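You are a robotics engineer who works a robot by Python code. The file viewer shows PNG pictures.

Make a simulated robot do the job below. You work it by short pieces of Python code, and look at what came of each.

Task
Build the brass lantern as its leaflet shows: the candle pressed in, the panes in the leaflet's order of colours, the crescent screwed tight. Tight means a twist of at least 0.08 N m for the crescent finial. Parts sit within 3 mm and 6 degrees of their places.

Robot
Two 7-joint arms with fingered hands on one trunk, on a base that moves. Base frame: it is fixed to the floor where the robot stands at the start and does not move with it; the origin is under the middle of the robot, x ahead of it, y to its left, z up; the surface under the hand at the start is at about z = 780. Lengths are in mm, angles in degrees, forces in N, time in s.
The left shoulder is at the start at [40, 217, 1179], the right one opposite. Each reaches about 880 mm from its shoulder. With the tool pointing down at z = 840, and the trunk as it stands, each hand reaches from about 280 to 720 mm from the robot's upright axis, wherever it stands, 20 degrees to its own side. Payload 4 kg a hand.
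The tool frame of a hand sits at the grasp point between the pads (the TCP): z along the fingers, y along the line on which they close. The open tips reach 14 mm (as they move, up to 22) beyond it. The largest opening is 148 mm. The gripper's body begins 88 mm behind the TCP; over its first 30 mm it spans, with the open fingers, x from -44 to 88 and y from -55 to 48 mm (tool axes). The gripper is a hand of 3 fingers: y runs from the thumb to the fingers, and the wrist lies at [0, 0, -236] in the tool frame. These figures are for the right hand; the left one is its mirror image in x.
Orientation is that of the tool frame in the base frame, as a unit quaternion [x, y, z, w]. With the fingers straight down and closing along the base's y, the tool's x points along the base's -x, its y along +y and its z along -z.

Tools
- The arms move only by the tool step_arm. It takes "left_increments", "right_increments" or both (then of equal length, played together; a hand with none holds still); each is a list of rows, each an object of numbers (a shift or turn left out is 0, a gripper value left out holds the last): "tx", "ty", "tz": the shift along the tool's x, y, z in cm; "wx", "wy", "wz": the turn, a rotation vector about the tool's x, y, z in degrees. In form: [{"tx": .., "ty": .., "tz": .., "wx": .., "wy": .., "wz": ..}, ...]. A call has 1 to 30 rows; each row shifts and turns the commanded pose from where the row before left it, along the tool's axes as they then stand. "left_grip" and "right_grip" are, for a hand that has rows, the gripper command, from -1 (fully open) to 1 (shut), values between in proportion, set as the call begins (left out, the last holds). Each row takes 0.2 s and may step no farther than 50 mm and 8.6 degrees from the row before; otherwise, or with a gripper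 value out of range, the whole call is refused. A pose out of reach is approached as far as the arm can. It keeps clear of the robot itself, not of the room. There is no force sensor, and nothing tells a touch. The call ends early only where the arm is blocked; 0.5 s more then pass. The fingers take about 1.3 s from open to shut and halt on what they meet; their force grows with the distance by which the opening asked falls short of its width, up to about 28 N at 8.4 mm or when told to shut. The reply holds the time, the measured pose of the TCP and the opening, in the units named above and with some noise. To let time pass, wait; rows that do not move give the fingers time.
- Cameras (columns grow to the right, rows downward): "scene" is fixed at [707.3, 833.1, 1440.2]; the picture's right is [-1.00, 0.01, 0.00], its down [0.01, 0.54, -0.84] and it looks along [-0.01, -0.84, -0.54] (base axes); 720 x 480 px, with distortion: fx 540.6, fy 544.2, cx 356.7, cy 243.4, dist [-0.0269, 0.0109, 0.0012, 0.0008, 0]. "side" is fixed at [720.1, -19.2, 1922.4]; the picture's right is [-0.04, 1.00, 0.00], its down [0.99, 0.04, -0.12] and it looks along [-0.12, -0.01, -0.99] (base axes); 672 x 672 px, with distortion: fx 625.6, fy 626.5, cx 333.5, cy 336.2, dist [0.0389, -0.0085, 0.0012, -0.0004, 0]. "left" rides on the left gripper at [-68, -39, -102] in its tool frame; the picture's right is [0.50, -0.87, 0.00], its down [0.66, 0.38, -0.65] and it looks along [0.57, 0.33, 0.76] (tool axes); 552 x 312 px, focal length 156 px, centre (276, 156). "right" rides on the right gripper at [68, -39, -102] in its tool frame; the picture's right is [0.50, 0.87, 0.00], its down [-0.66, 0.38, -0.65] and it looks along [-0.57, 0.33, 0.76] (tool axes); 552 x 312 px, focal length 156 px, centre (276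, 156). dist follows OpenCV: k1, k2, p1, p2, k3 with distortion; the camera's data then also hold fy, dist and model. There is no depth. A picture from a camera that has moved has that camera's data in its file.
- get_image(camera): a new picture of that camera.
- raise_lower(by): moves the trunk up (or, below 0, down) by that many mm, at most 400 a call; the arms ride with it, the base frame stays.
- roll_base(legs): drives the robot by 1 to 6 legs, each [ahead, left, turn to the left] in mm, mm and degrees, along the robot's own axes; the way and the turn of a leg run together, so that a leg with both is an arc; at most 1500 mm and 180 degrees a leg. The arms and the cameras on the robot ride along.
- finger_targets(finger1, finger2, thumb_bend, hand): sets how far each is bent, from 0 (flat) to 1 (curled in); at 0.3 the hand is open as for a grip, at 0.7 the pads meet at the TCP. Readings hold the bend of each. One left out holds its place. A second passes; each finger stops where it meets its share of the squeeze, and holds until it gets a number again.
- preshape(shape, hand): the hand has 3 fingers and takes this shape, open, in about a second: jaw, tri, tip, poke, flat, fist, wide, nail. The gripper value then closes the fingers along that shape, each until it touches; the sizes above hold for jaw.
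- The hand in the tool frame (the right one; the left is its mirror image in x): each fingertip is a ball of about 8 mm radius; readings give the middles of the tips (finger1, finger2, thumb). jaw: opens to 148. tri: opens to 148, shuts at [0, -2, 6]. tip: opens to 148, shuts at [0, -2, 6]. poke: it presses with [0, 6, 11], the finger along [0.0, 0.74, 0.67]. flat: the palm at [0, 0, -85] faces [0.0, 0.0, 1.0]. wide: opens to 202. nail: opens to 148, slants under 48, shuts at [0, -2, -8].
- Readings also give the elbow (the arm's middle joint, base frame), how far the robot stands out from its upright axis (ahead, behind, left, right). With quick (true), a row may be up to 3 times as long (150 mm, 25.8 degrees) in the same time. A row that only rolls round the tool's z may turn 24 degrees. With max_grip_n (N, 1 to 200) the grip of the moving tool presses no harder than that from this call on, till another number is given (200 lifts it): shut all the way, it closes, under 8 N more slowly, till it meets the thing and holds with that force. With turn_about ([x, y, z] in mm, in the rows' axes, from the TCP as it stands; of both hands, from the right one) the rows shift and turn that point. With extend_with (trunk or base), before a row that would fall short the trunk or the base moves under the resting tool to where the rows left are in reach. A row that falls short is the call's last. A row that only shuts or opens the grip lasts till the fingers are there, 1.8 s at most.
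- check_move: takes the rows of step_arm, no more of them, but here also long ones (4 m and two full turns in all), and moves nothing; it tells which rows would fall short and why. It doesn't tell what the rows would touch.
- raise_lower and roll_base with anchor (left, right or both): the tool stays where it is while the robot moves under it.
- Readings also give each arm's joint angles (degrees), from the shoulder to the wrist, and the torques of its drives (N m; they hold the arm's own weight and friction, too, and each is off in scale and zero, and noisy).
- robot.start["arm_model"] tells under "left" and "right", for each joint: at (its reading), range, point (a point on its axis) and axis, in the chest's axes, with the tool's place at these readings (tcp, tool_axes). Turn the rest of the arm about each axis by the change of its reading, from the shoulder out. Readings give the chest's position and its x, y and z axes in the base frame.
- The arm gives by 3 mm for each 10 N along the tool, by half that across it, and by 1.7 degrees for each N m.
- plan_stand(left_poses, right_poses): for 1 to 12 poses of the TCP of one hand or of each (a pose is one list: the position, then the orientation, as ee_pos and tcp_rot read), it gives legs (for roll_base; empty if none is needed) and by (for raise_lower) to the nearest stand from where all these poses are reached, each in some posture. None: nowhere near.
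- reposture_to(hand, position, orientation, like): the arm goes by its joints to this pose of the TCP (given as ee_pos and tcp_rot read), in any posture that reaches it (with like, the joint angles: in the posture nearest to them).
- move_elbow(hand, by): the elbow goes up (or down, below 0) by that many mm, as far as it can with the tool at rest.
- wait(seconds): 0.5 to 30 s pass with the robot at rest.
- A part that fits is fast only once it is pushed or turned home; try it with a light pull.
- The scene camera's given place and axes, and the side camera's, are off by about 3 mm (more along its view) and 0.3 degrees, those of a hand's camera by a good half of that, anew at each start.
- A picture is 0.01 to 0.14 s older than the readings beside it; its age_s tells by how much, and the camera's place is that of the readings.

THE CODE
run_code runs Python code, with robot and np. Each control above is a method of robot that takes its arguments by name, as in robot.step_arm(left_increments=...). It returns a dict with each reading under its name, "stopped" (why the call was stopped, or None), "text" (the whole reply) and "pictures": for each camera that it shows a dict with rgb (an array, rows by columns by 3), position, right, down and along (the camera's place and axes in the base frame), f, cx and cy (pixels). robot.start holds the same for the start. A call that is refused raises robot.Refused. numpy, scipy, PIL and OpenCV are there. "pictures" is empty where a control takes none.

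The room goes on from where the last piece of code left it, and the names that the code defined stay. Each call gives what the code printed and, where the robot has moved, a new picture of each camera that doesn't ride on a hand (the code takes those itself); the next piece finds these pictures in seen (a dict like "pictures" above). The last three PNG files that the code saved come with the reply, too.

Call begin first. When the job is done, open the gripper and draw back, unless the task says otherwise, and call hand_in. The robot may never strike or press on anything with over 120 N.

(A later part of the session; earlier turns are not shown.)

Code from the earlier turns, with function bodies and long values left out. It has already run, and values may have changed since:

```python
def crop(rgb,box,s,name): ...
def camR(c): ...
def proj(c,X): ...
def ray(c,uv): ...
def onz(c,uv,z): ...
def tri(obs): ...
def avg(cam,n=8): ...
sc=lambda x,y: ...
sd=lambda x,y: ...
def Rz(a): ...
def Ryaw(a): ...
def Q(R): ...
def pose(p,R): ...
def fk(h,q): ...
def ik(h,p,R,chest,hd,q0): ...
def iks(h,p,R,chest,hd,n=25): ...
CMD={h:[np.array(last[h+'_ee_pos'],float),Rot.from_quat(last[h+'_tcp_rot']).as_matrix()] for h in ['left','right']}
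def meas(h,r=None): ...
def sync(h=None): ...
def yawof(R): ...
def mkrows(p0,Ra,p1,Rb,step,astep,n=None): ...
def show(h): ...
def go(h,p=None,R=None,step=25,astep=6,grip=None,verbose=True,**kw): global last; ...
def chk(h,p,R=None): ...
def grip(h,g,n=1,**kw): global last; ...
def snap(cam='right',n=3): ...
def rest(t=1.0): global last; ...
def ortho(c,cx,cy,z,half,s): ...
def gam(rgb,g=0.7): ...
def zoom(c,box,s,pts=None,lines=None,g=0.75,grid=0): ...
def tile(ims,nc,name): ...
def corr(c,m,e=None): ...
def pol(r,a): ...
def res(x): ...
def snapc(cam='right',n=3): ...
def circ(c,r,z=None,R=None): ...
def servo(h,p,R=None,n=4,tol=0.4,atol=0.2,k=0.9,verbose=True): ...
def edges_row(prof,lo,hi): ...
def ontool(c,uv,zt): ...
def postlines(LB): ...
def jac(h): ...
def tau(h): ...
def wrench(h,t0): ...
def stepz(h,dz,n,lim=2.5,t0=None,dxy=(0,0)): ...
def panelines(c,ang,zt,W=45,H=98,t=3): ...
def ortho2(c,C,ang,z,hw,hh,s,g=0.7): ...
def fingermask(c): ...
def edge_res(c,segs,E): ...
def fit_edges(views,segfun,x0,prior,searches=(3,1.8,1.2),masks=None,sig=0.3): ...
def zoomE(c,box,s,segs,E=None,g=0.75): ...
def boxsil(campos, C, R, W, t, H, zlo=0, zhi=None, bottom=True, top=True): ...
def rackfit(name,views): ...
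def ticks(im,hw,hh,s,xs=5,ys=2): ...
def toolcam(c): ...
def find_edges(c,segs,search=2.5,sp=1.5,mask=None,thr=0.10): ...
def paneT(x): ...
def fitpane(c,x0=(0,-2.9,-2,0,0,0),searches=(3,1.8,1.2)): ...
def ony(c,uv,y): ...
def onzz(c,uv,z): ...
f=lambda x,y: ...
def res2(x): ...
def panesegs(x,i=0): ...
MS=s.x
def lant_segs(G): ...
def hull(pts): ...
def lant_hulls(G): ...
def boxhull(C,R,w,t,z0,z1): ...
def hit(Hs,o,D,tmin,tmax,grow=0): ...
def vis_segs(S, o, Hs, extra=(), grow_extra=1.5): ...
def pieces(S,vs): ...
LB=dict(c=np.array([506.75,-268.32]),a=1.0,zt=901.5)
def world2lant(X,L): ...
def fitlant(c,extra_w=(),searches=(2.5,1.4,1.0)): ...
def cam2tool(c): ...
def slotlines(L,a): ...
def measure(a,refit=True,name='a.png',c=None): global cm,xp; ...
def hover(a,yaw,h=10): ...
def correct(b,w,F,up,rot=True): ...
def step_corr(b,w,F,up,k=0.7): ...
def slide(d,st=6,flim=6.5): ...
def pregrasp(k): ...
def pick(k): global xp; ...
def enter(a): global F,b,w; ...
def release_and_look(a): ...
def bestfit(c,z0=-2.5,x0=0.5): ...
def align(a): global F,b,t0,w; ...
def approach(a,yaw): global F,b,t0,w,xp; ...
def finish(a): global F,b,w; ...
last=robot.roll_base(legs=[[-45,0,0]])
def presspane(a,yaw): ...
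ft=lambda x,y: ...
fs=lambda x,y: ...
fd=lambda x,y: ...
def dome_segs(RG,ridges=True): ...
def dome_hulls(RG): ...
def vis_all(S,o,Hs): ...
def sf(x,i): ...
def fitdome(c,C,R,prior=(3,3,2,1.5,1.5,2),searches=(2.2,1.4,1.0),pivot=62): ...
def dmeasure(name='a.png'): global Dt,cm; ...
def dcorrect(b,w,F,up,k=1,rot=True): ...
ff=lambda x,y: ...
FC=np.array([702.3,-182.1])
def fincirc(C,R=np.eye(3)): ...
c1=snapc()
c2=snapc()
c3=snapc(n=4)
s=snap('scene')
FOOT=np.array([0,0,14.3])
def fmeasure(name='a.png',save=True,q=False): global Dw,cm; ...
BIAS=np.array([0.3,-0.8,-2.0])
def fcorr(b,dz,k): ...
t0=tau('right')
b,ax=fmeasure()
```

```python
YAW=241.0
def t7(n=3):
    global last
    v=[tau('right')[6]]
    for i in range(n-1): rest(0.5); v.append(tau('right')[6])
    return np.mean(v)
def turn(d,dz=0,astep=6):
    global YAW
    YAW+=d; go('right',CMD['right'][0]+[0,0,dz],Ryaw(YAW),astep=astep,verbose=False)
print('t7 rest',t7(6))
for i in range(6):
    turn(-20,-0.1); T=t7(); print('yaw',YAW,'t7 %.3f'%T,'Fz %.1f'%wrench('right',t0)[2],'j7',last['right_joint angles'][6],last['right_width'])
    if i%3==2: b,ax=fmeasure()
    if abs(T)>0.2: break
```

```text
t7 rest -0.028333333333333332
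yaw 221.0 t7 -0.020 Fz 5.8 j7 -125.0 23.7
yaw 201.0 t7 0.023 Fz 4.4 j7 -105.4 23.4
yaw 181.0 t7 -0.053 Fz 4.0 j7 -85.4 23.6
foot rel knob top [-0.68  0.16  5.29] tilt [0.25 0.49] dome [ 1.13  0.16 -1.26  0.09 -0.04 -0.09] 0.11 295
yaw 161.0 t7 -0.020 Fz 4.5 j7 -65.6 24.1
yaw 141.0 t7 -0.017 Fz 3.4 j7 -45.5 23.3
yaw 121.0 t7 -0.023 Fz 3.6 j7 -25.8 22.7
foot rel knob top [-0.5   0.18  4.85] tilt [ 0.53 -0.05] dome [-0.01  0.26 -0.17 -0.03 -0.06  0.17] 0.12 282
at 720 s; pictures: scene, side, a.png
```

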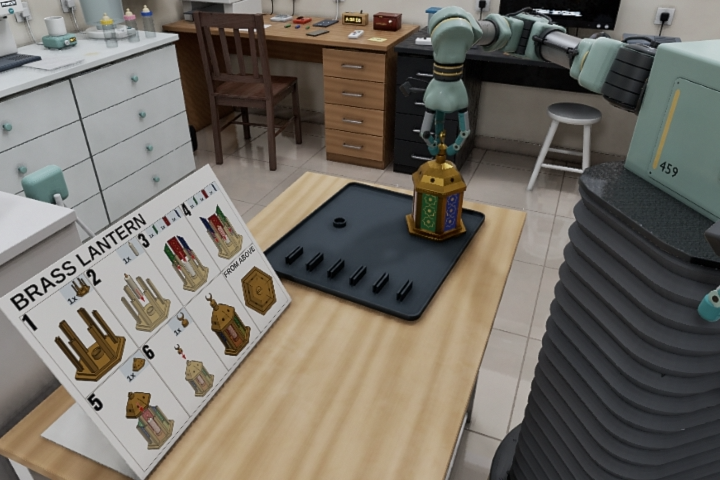

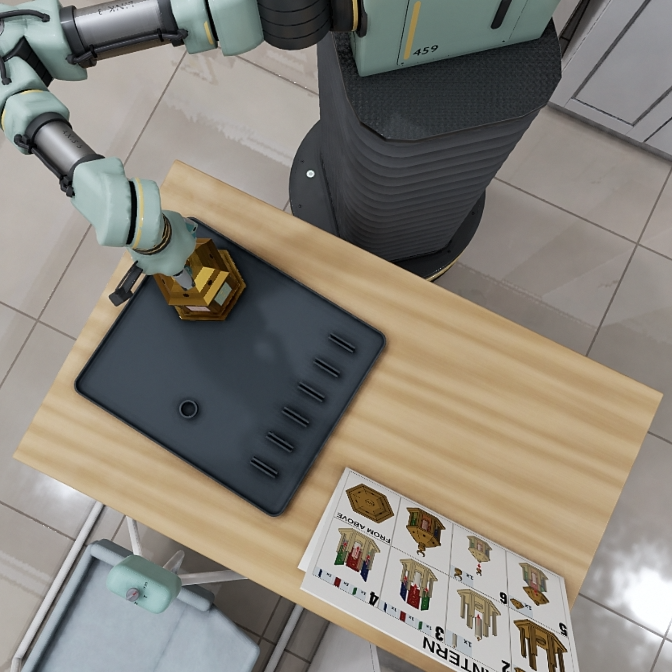

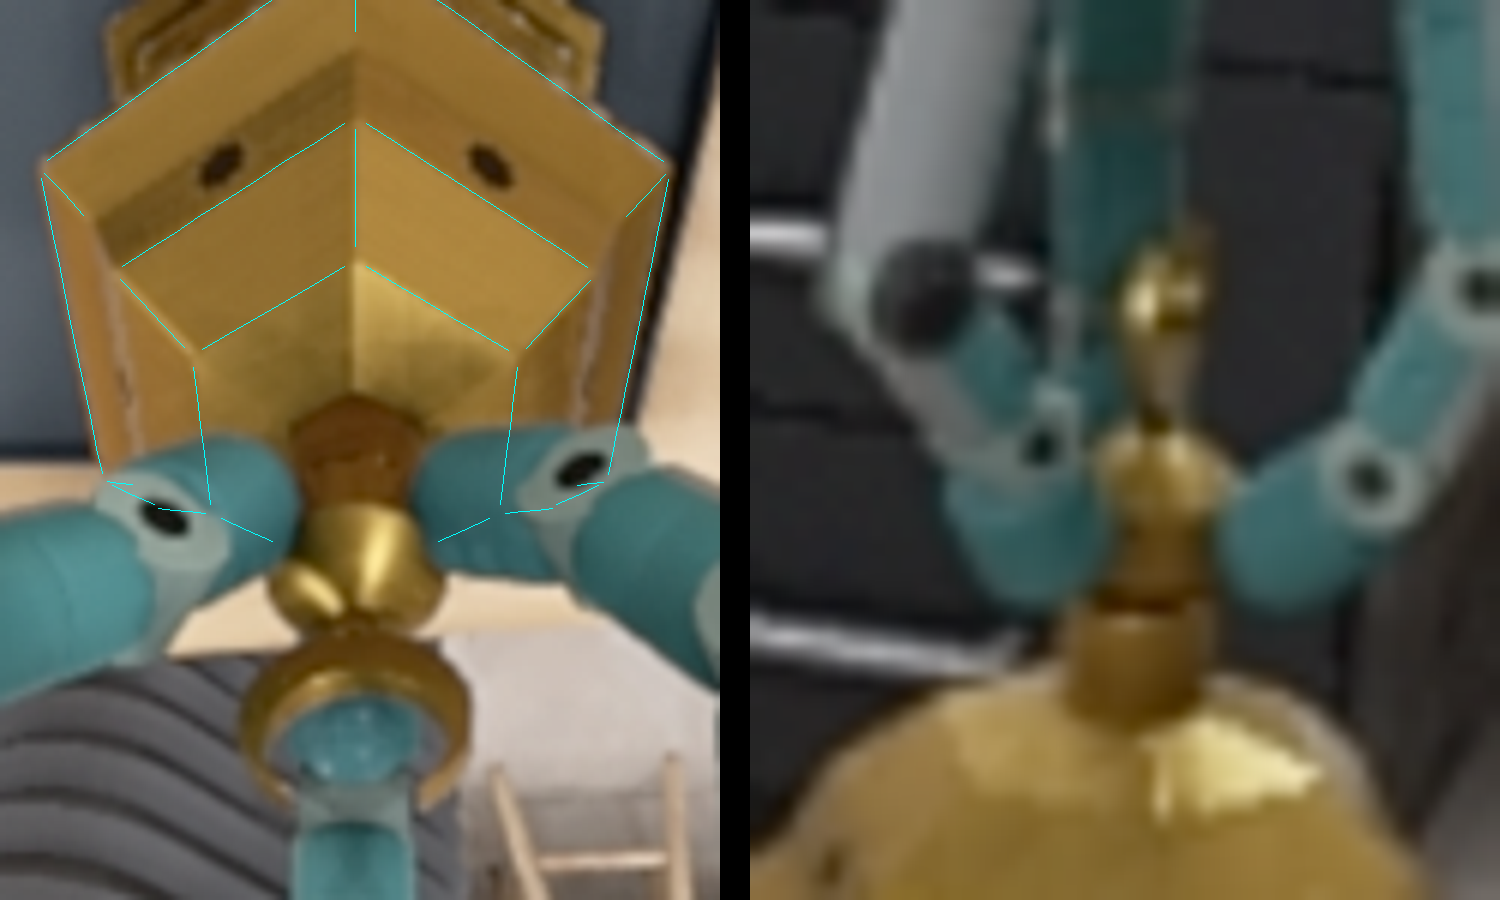

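```python
def stroke(end,feed=-0.08,st=20,tlim=0.11):
    while YAW>end+1:
        turn(-st,feed); T=t7(); print('yaw',YAW,'t7 %.3f'%T,'Fz %.1f'%wrench('right',t0)[2],'j7',last['right_joint angles'][6],last['right_width'])
        if round(YAW-1)%60==0: fmeasure()
        if abs(T+0.02)>tlim: return False
    return True
print(stroke(-59))
```

```text
yaw 101.0 t7 -0.003 Fz 2.7 j7 -5.4 22.6
yaw 81.0 t7 -0.003 Fz 2.8 j7 14.6 23.2
yaw 61.0 t7 -0.007 Fz 2.0 j7 34.8 23.0
foot rel knob top [ 0.21 -0.1   4.73] tilt [ 0.65 -0.11] dome [ 0.18  0.06 -0.27 -0.06 -0.22 -0.07] 0.12 286
yaw 41.0 t7 -0.040 Fz 3.2 j7 54.6 22.3
yaw 21.0 t7 -0.027 Fz 2.9 j7 74.9 22.6
yaw 1.0 t7 -0.043 Fz 4.3 j7 94.7 22.3
foot rel knob top [ 0.92 -0.87  4.06] tilt [ 0.27 -0.2 ] dome [-0.56 -0.4  -1.46 -0.44  0.27 -0.32] 0.16 276
yaw -19.0 t7 -0.013 Fz 3.9 j7 115.1 22.7
yaw -39.0 t7 -0.023 Fz 4.1 j7 135.0 22.3
yaw -59.0 t7 -0.043 Fz 3.0 j7 154.8 22.4
foot rel knob top [-0.08 -0.94  3.96] tilt [ 0.11 -0.06] dome [ 0.22  0.3  -0.23  0.06  0.14 -0.94] 0.19 283
True
at 743 s; pictures: scene, side, a.png
```

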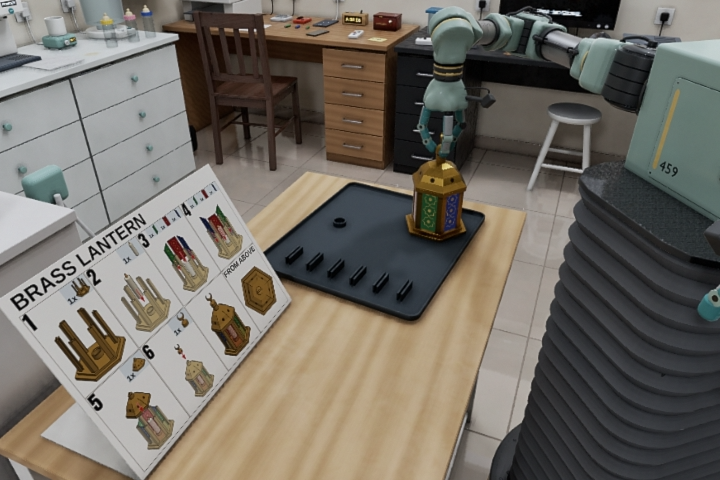

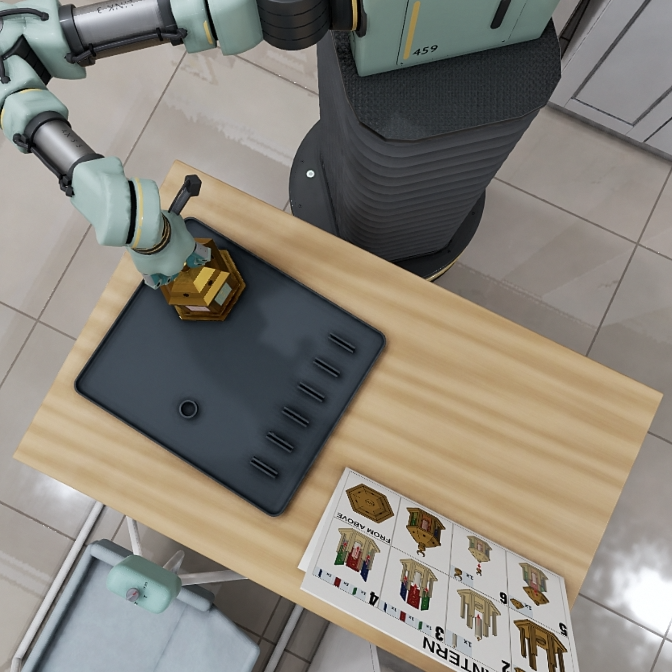

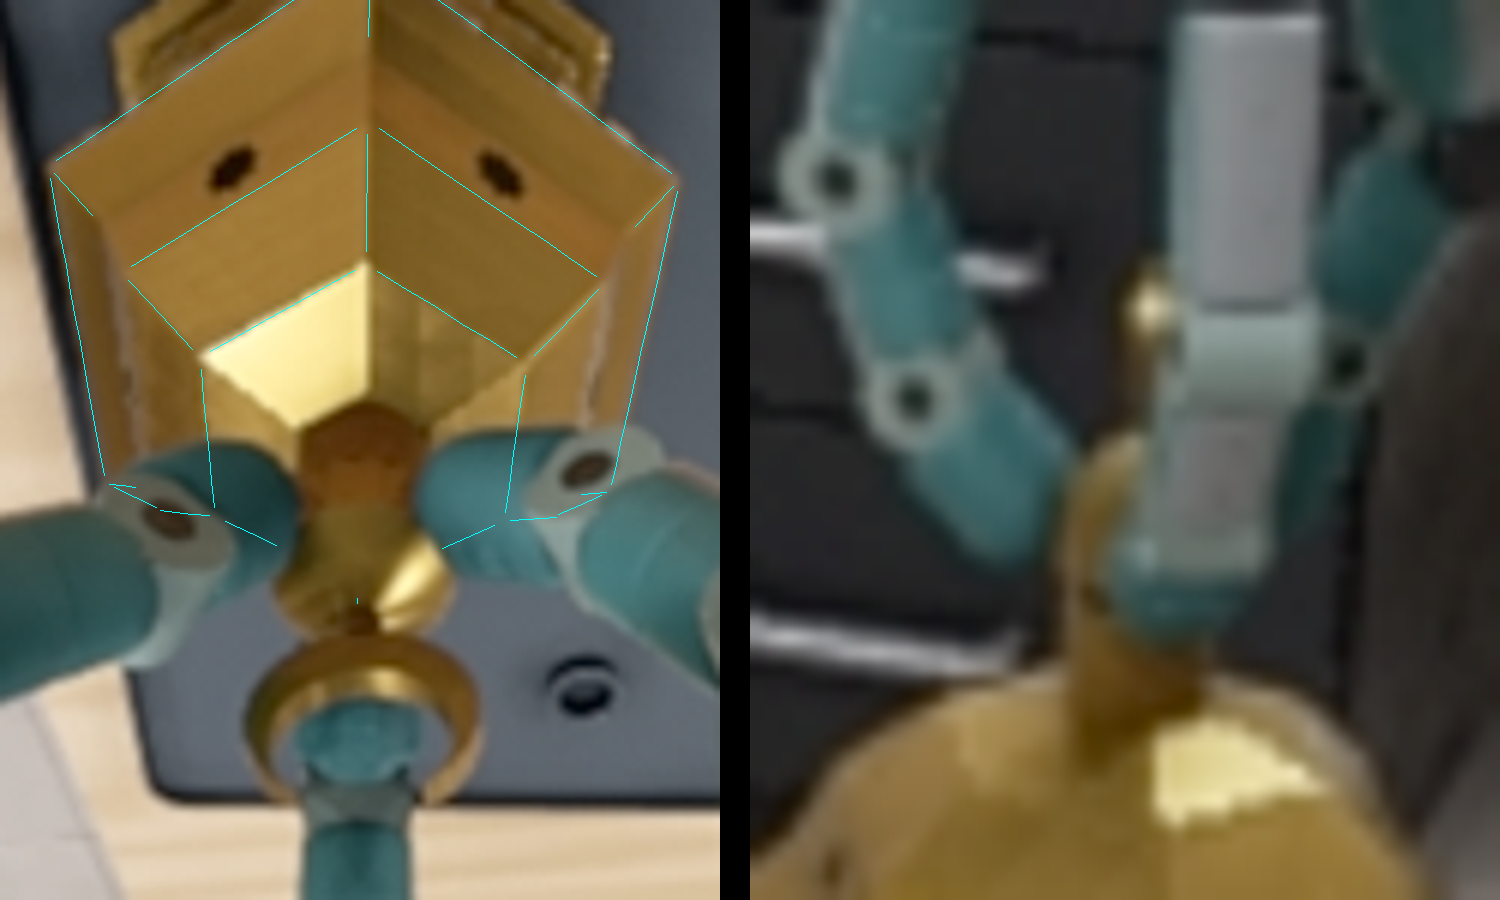

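```python
def rewind(to=241):
    global zc
    zc=CMD['right'][0][2]
    go('right',CMD['right'][0]+[0,0,1.2],verbose=False)
    grip('right',0.25,n=3)
    while YAW<to-1: turn(min(100,to-YAW),0,astep=12)
    rest(0.7)
rewind(); b,ax=fmeasure()
ct=toolcam(cm); zoom(ct,(241,110,311,200),10,lines=[circ([0,0,3.5],13.5)]).save('b.png')
```

```text
grip 0.25 w 54.9 [0.55, 0.55, 0.55] [[31.6, 17.5, 6.0], [-30.8, 17.7, 6.1], [-0.1, -35.1, 5.8]] None
foot rel knob top [ 0.86 -1.06  5.12] tilt [-0.02  0.43] dome [-0.7  -0.33 -0.06 -0.05 -0.02 -0.67] 0.13 291
at 753 s; pictures: scene, side, a.png, b.png
```

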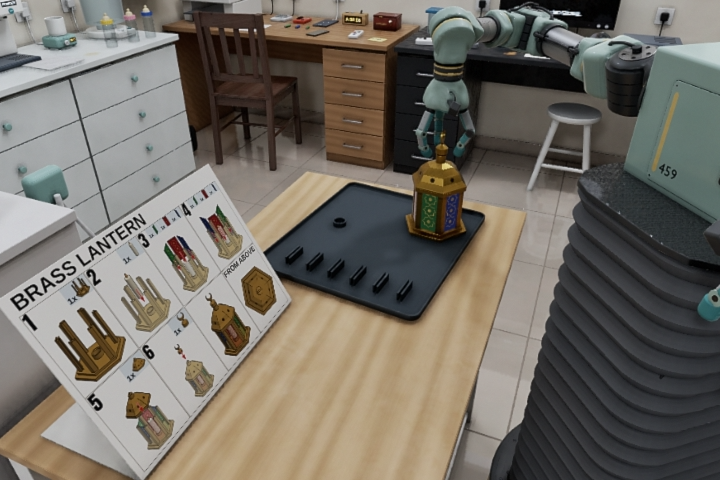

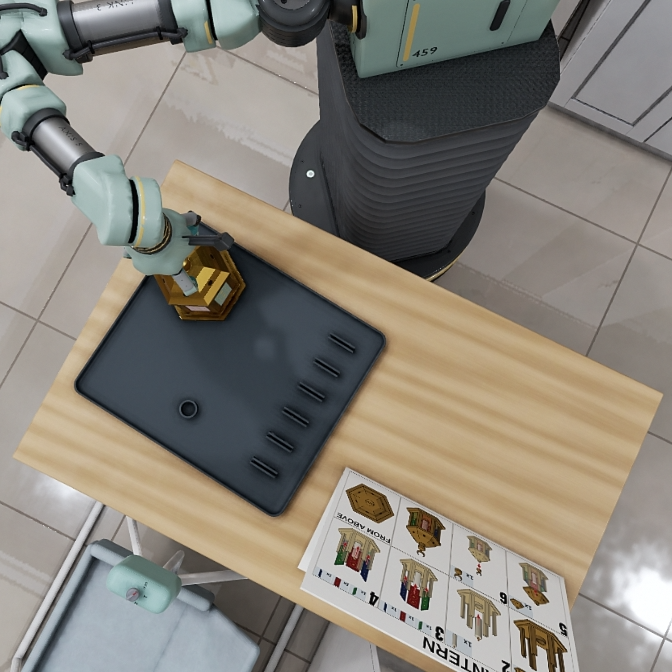

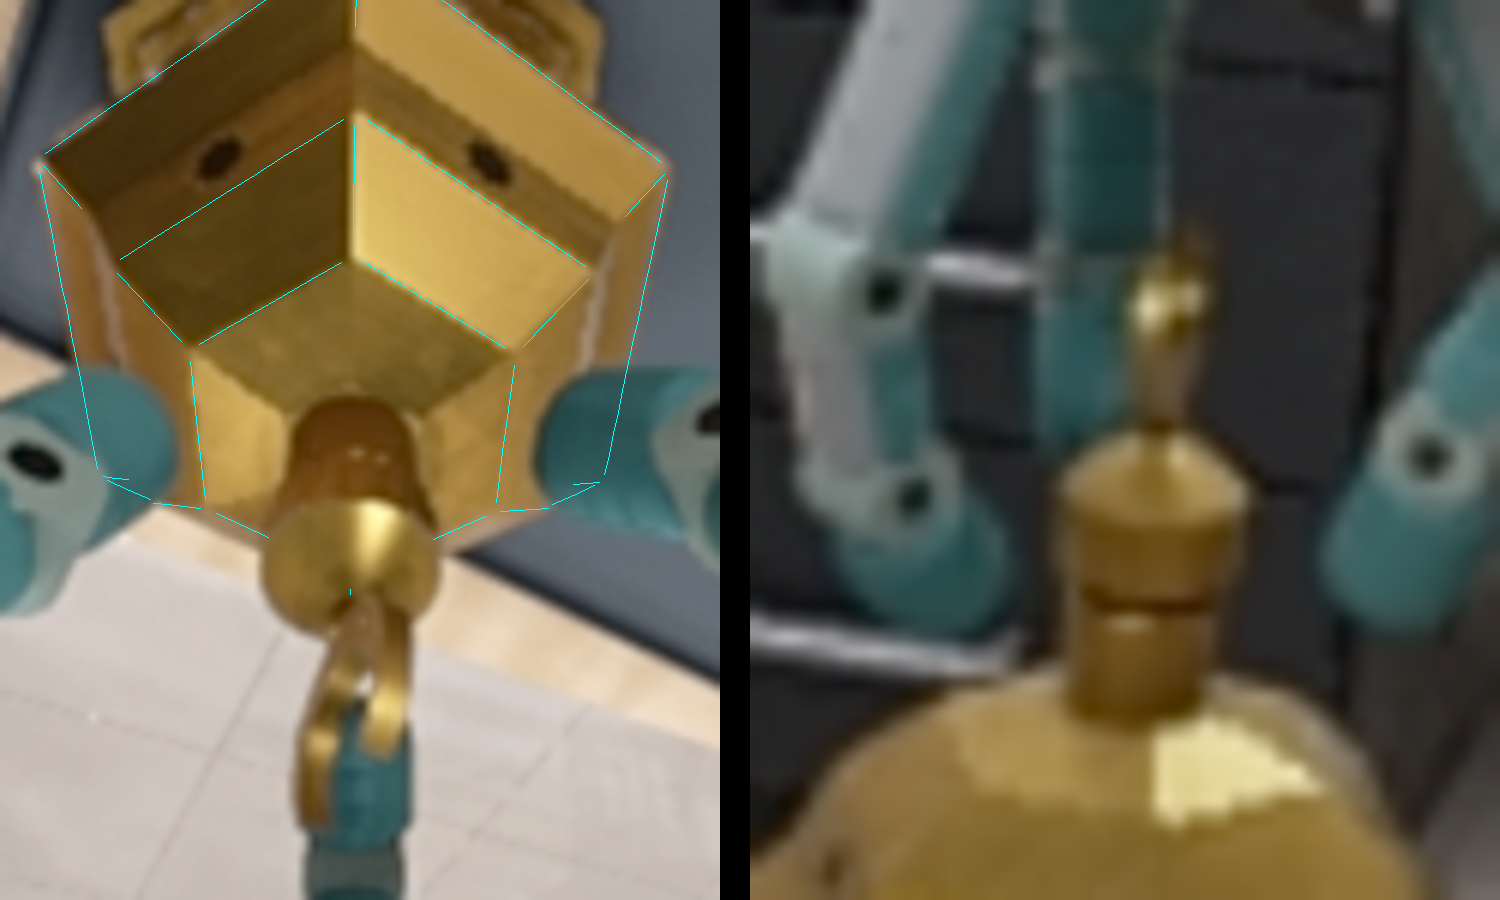

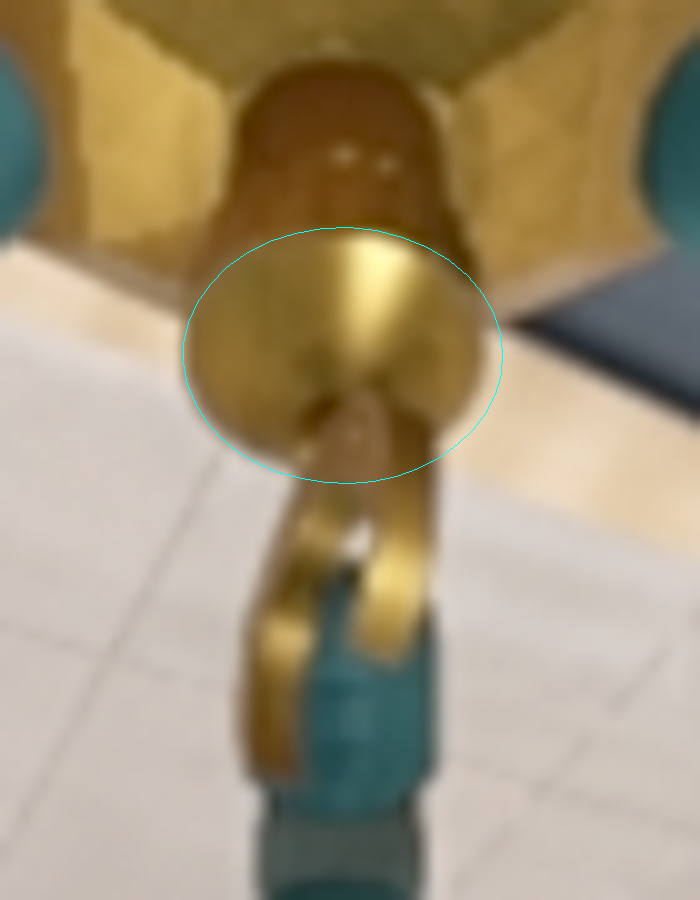

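```python
def regrip(dz=-1.5):
    global t0,b,ax
    fcorr(b,dz,0.5); b,ax=fmeasure(save=False); t0=tau('right')
    grip('right',1.0,max_grip_n=6); grip('right',1.0,max_grip_n=12)
    go('right',CMD['right'][0]+[0,0,-0.7],verbose=False)
regrip(); print(stroke(-59))
```

```text
foot rel knob top [-0.1  -0.23  3.79] tilt [-0.02  0.29] dome [-0.31 -1.05 -0.34 -0.04 -0.05 -0.62] 0.14 299
grip 1.0 w 22.5 [0.64, 0.65, 0.64] [[16.5, 9.3, 4.8], [-15.3, 8.8, 5.4], [1.0, -17.5, 6.1]] None
grip 1.0 w 22.8 [0.65, 0.65, 0.64] [[16.5, 9.3, 4.8], [-14.8, 8.7, 4.6], [0.2, -17.9, 5.3]] None
yaw 221.0 t7 -0.043 Fz -0.6 j7 -122.7 22.3
yaw 201.0 t7 -0.020 Fz 0.2 j7 -102.5 22.8
yaw 181.0 t7 0.003 Fz -1.4 j7 -82.6 22.9
foot rel knob top [0.36 1.37 2.88] tilt [0.33 0.71] dome [-0.09 -0.94 -0.35  0.48 -0.09 -0.08] 0.10 290
yaw 161.0 t7 -0.027 Fz -0.8 j7 -62.4 23.0
yaw 141.0 t7 -0.027 Fz -1.0 j7 -42.7 23.0
yaw 121.0 t7 -0.013 Fz -1.2 j7 -22.5 22.9
foot rel knob top [1.72 0.5  2.25] tilt [0.39 0.21] dome [-2.18  0.24 -0.36  0.15 -0.43  0.28] 0.13 283
yaw 101.0 t7 0.007 Fz -0.4 j7 -2.5 22.9
yaw 81.0 t7 -0.023 Fz -0.3 j7 17.0 22.8
yaw 61.0 t7 -0.050 Fz -1.5 j7 37.2 22.8
foot rel knob top [ 0.94 -1.28  2.26] tilt [ 0.76 -0.04] dome [-0.56  1.63  0.21 -0.2  -0.54  0.08] 0.13 289
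yaw 41.0 t7 -0.057 Fz -1.5 j7 57.3 22.8
yaw 21.0 t7 -0.010 Fz -2.5 j7 77.4 22.8
yaw 1.0 t7 -0.033 Fz -1.4 j7 96.8 22.8
foot rel knob top [-0.12 -1.84  2.05] tilt [ 0.02 -0.66] dome [-0.92 -0.05  1.07 -0.76  0.31 -1.37] 0.17 274
yaw -19.0 t7 -0.043 Fz 0.2 j7 117.3 22.8
yaw -39.0 t7 -0.037 Fz -0.9 j7 137.1 22.8
yaw -59.0 t7 -0.007 Fz -0.7 j7 157.4 22.5
foot rel knob top [-1.32 -0.22  2.09] tilt [-0.02  0.11] dome [-0.38 -0.16  0.61 -0.14  0.23 -1.36] 0.16 278
True
at 792 s; pictures: scene, side, a.png
```

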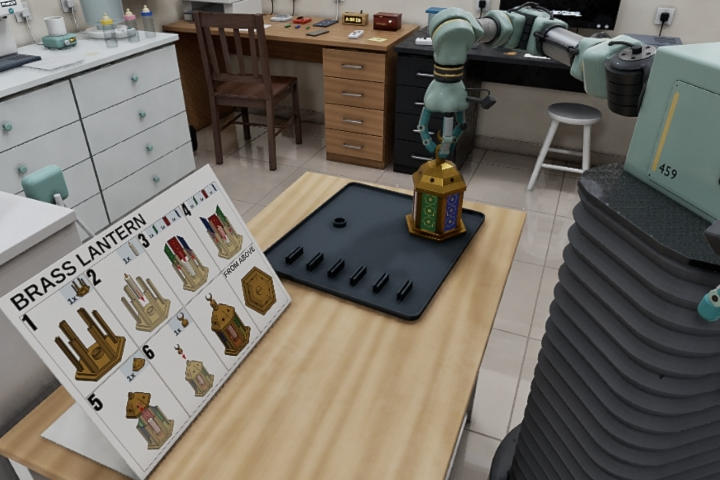

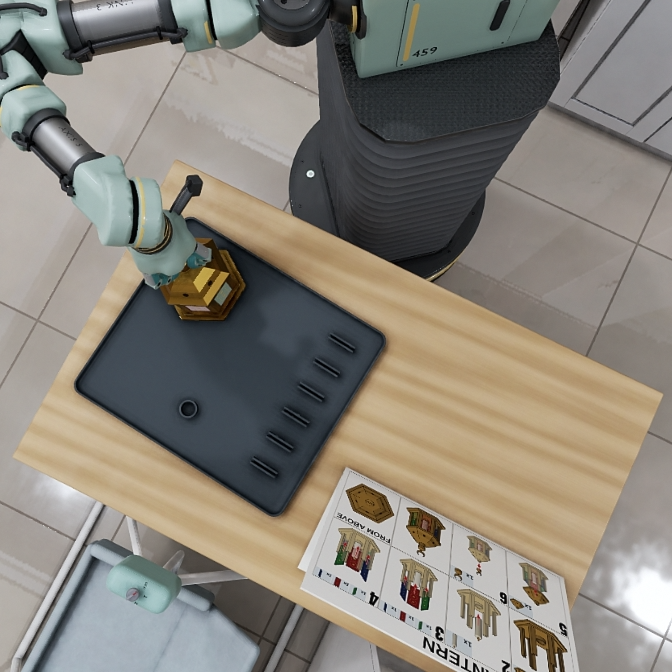

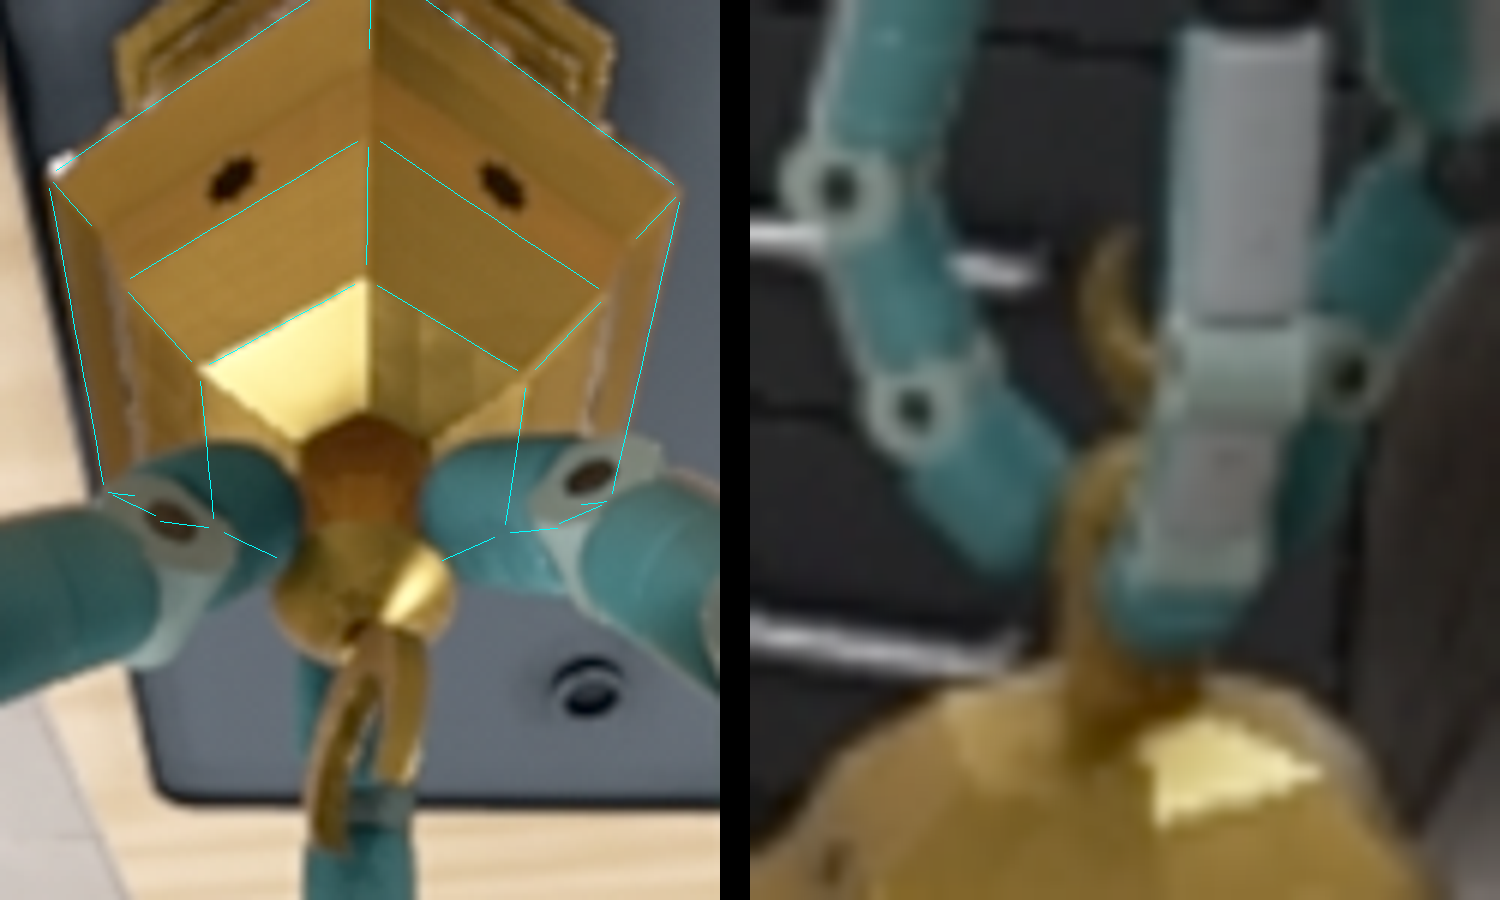

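```python
def rimfit(c,Dw):
    def sf(x,i):
        a=np.radians(np.arange(0,361,15)); P=np.stack([x[1]*np.cos(a)+x[2],x[1]*np.sin(a)+x[3],np.full(len(a),x[0])],1)@Dw[1].T+Dw[0]
        return [(P[j],P[j+1]) for j in keep]
    ca=np.degrees(np.arctan2(*(c['position']-Dw[0])[1::-1]))
    keep=[j for j in range(24) if abs((j*15+7.5+1-ca+180)%360-180)<135]
    best=None
    for z in (81,83,85,87):
        x,Es,r,n=fit_edges([c],sf,[z,12.8,0,0],[3,0.3,0.3,0.3],searches=(1.5,1),masks=[fingermask(c)])
        sc_=sum(min(e[2],0.8) for e,rr in zip(Es[0],edge_res(c,sf(x,0),Es[0])) if abs(rr)<0.3)
        if best is None or sc_>best[0]: best=(sc_,x,r,n,Es[0])
    print('rim',best[1],'%.2f'%best[2],best[3]); return best[1],zoomE(c,(246,110,306,200),10,sf(best[1],0),best[4])
old=(cm,)
rewind(); b,ax=fmeasure(); xr,im=rimfit(cm,Dw); im.save('b.png')
```

```text
grip 0.25 w 54.5 [0.55, 0.55, 0.56] [[31.6, 18.1, 5.6], [-31.7, 17.1, 6.1], [0.0, -34.4, 5.1]] None
foot rel knob top [0.21 0.33 4.43] tilt [0.07 0.35] dome [-1.01 -1.08 -1.28 -0.05  0.13 -0.7 ] 0.13 299
rim [87.62 12.84  0.   -0.02] 0.08 37
at 802 s; pictures: scene, side, a.png, b.png
```

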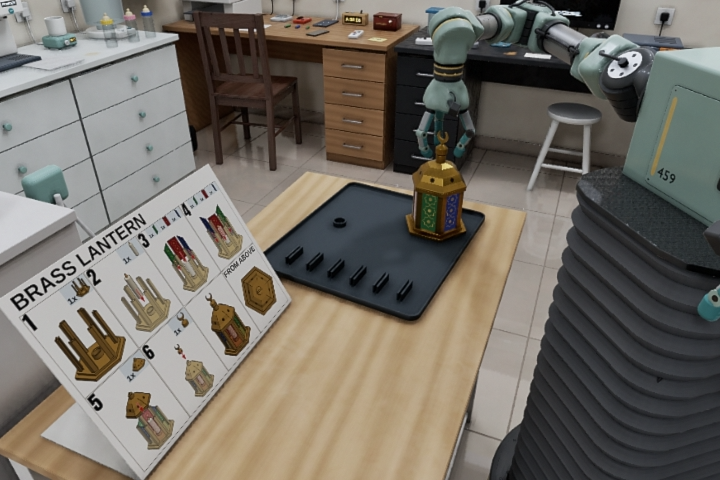

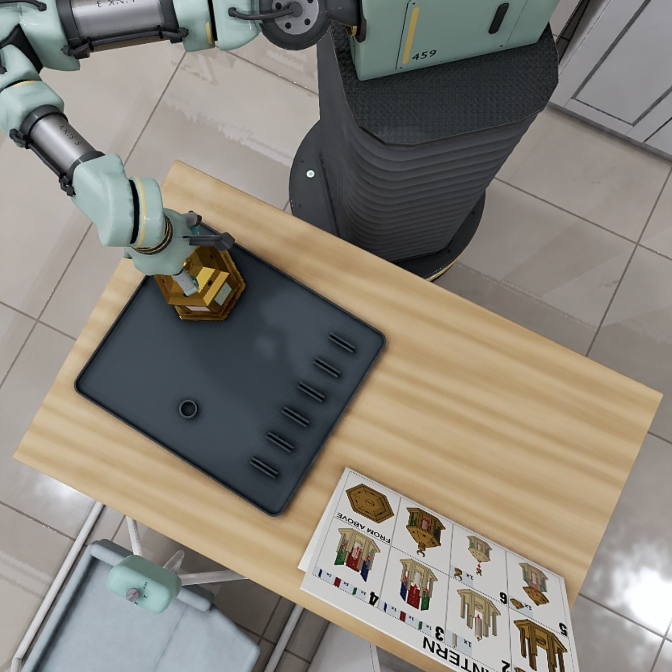

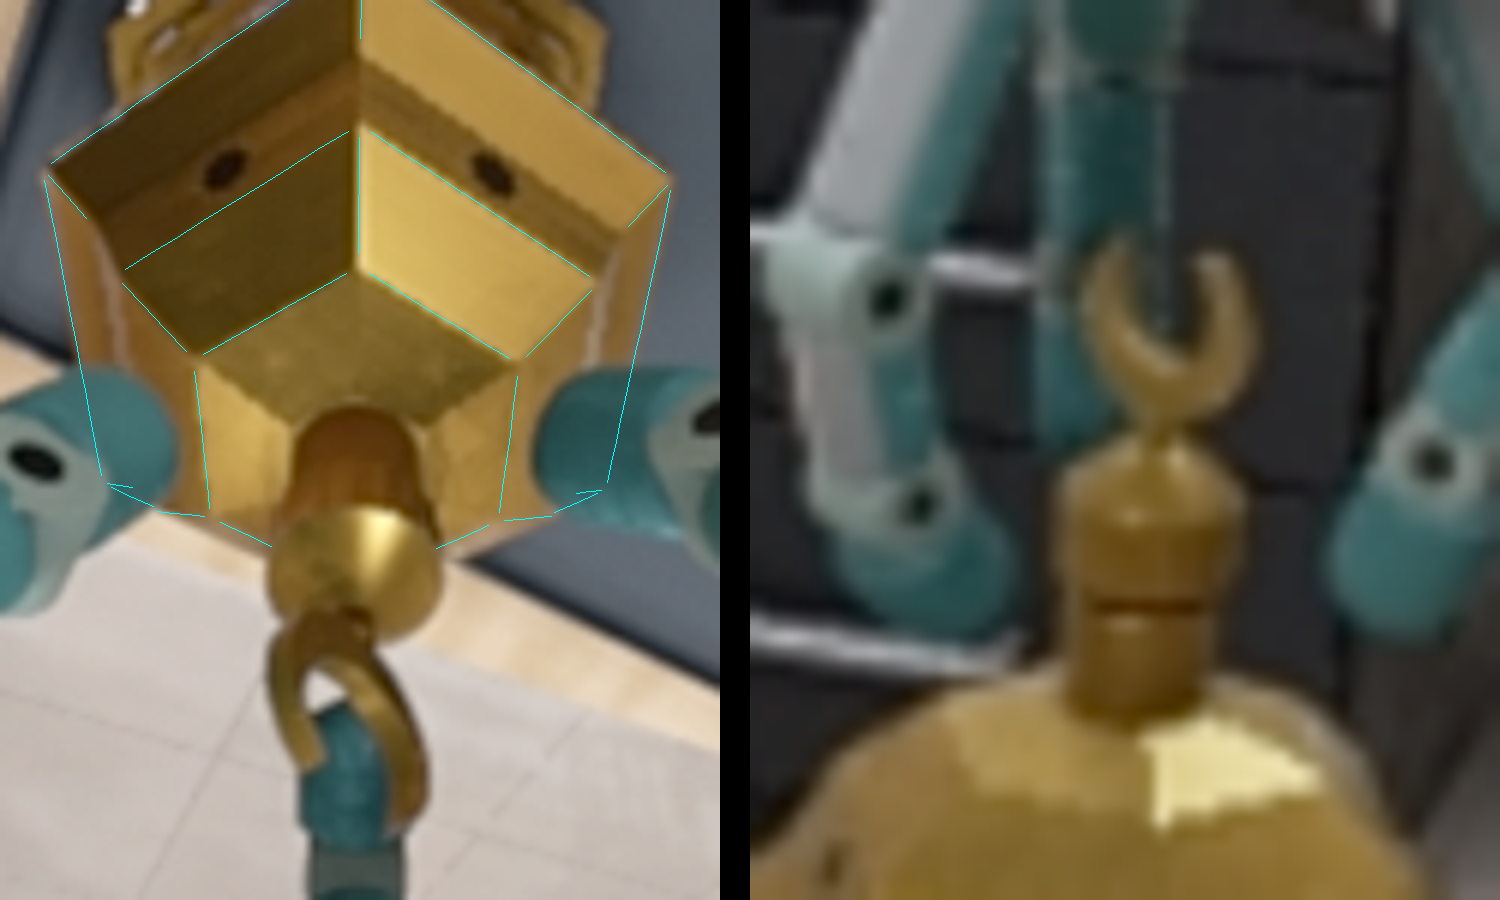

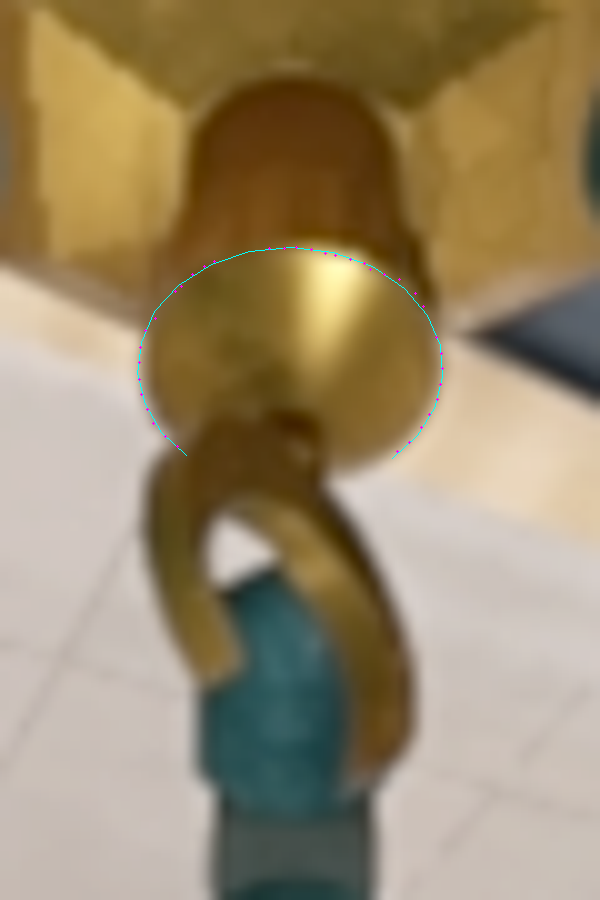

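```python
b,ax=fmeasure()
x,im=rimfit(cm,Dw)
s=corr(snap('scene',3),MS)
tile([im,zoom(s,(415,115,465,175),15)],2,'b.png')
from PIL import Image
Image.fromarray(cm['rgb'].astype(np.uint8)).resize((1656,936),Image.BICUBIC).save('c.png')
print(last['text'])
```

```text
foot rel knob top [0.19 0.36 4.44] tilt [0.07 0.36] dome [-0.99 -1.09 -1.29 -0.04  0.13 -0.69] 0.13 298
rim [87.6  12.85  0.   -0.01] 0.09 41
clock: 802.0
left_ee_pos: [338.9, 514.8, 1110.7]
left_tcp_rot: [-0.131, 0.991, 0.001, -0.001]
left_width: 148.0
left_shape: jaw
left_bend: [0.3, 0.3, 0.3]
left_fingertips: [[-71.0, 40.6, 6.2], [71.4, 41.0, 6.2], [-0.4, -82.0, 6.2]]
left_joint angles: [115.8, 69.8, -82.5, 124.7, -119.3, 142.4, -85.5]
left_joint torques: [7.66, -4.85, 6.83, -2.07, 0.13, -0.33, 0.02]
left_elbow: [135.5, 677.0, 1238.9]
right_ee_pos: [506.7, -267.3, 984.8]
right_tcp_rot: [0.861, 0.508, -0.003, 0.002]
right_width: 54.5
right_shape: jaw
right_bend: [0.55, 0.55, 0.56]
right_fingertips: [[31.6, 18.1, 5.6], [-31.7, 17.1, 6.1], [0.0, -34.4, 5.1]]
right_joint angles: [45.7, 96.9, -38.7, 127.0, -119.5, 113.9, -141.1]
right_joint torques: [3.66, 7.72, 4.54, -0.65, 0.07, -0.01, 0.0]
right_elbow: [295.9, -451.0, 1202.8]
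trunk travel left (down, up): [-344.0, 162.0]
robot x, y, heading: [110.9, 100.8, 14.8]
stands out: [425.0, 276.0, 618.0, 652.0]
chest position: [109.8, 100.6, 1169.5]
chest axes: [[0.9657, 0.2596, -0.0026], [-0.2596, 0.9657, 0.0004], [0.0026, 0.0003, 1.0]]
at 802 s; pictures: a.png, b.png, c.png
```

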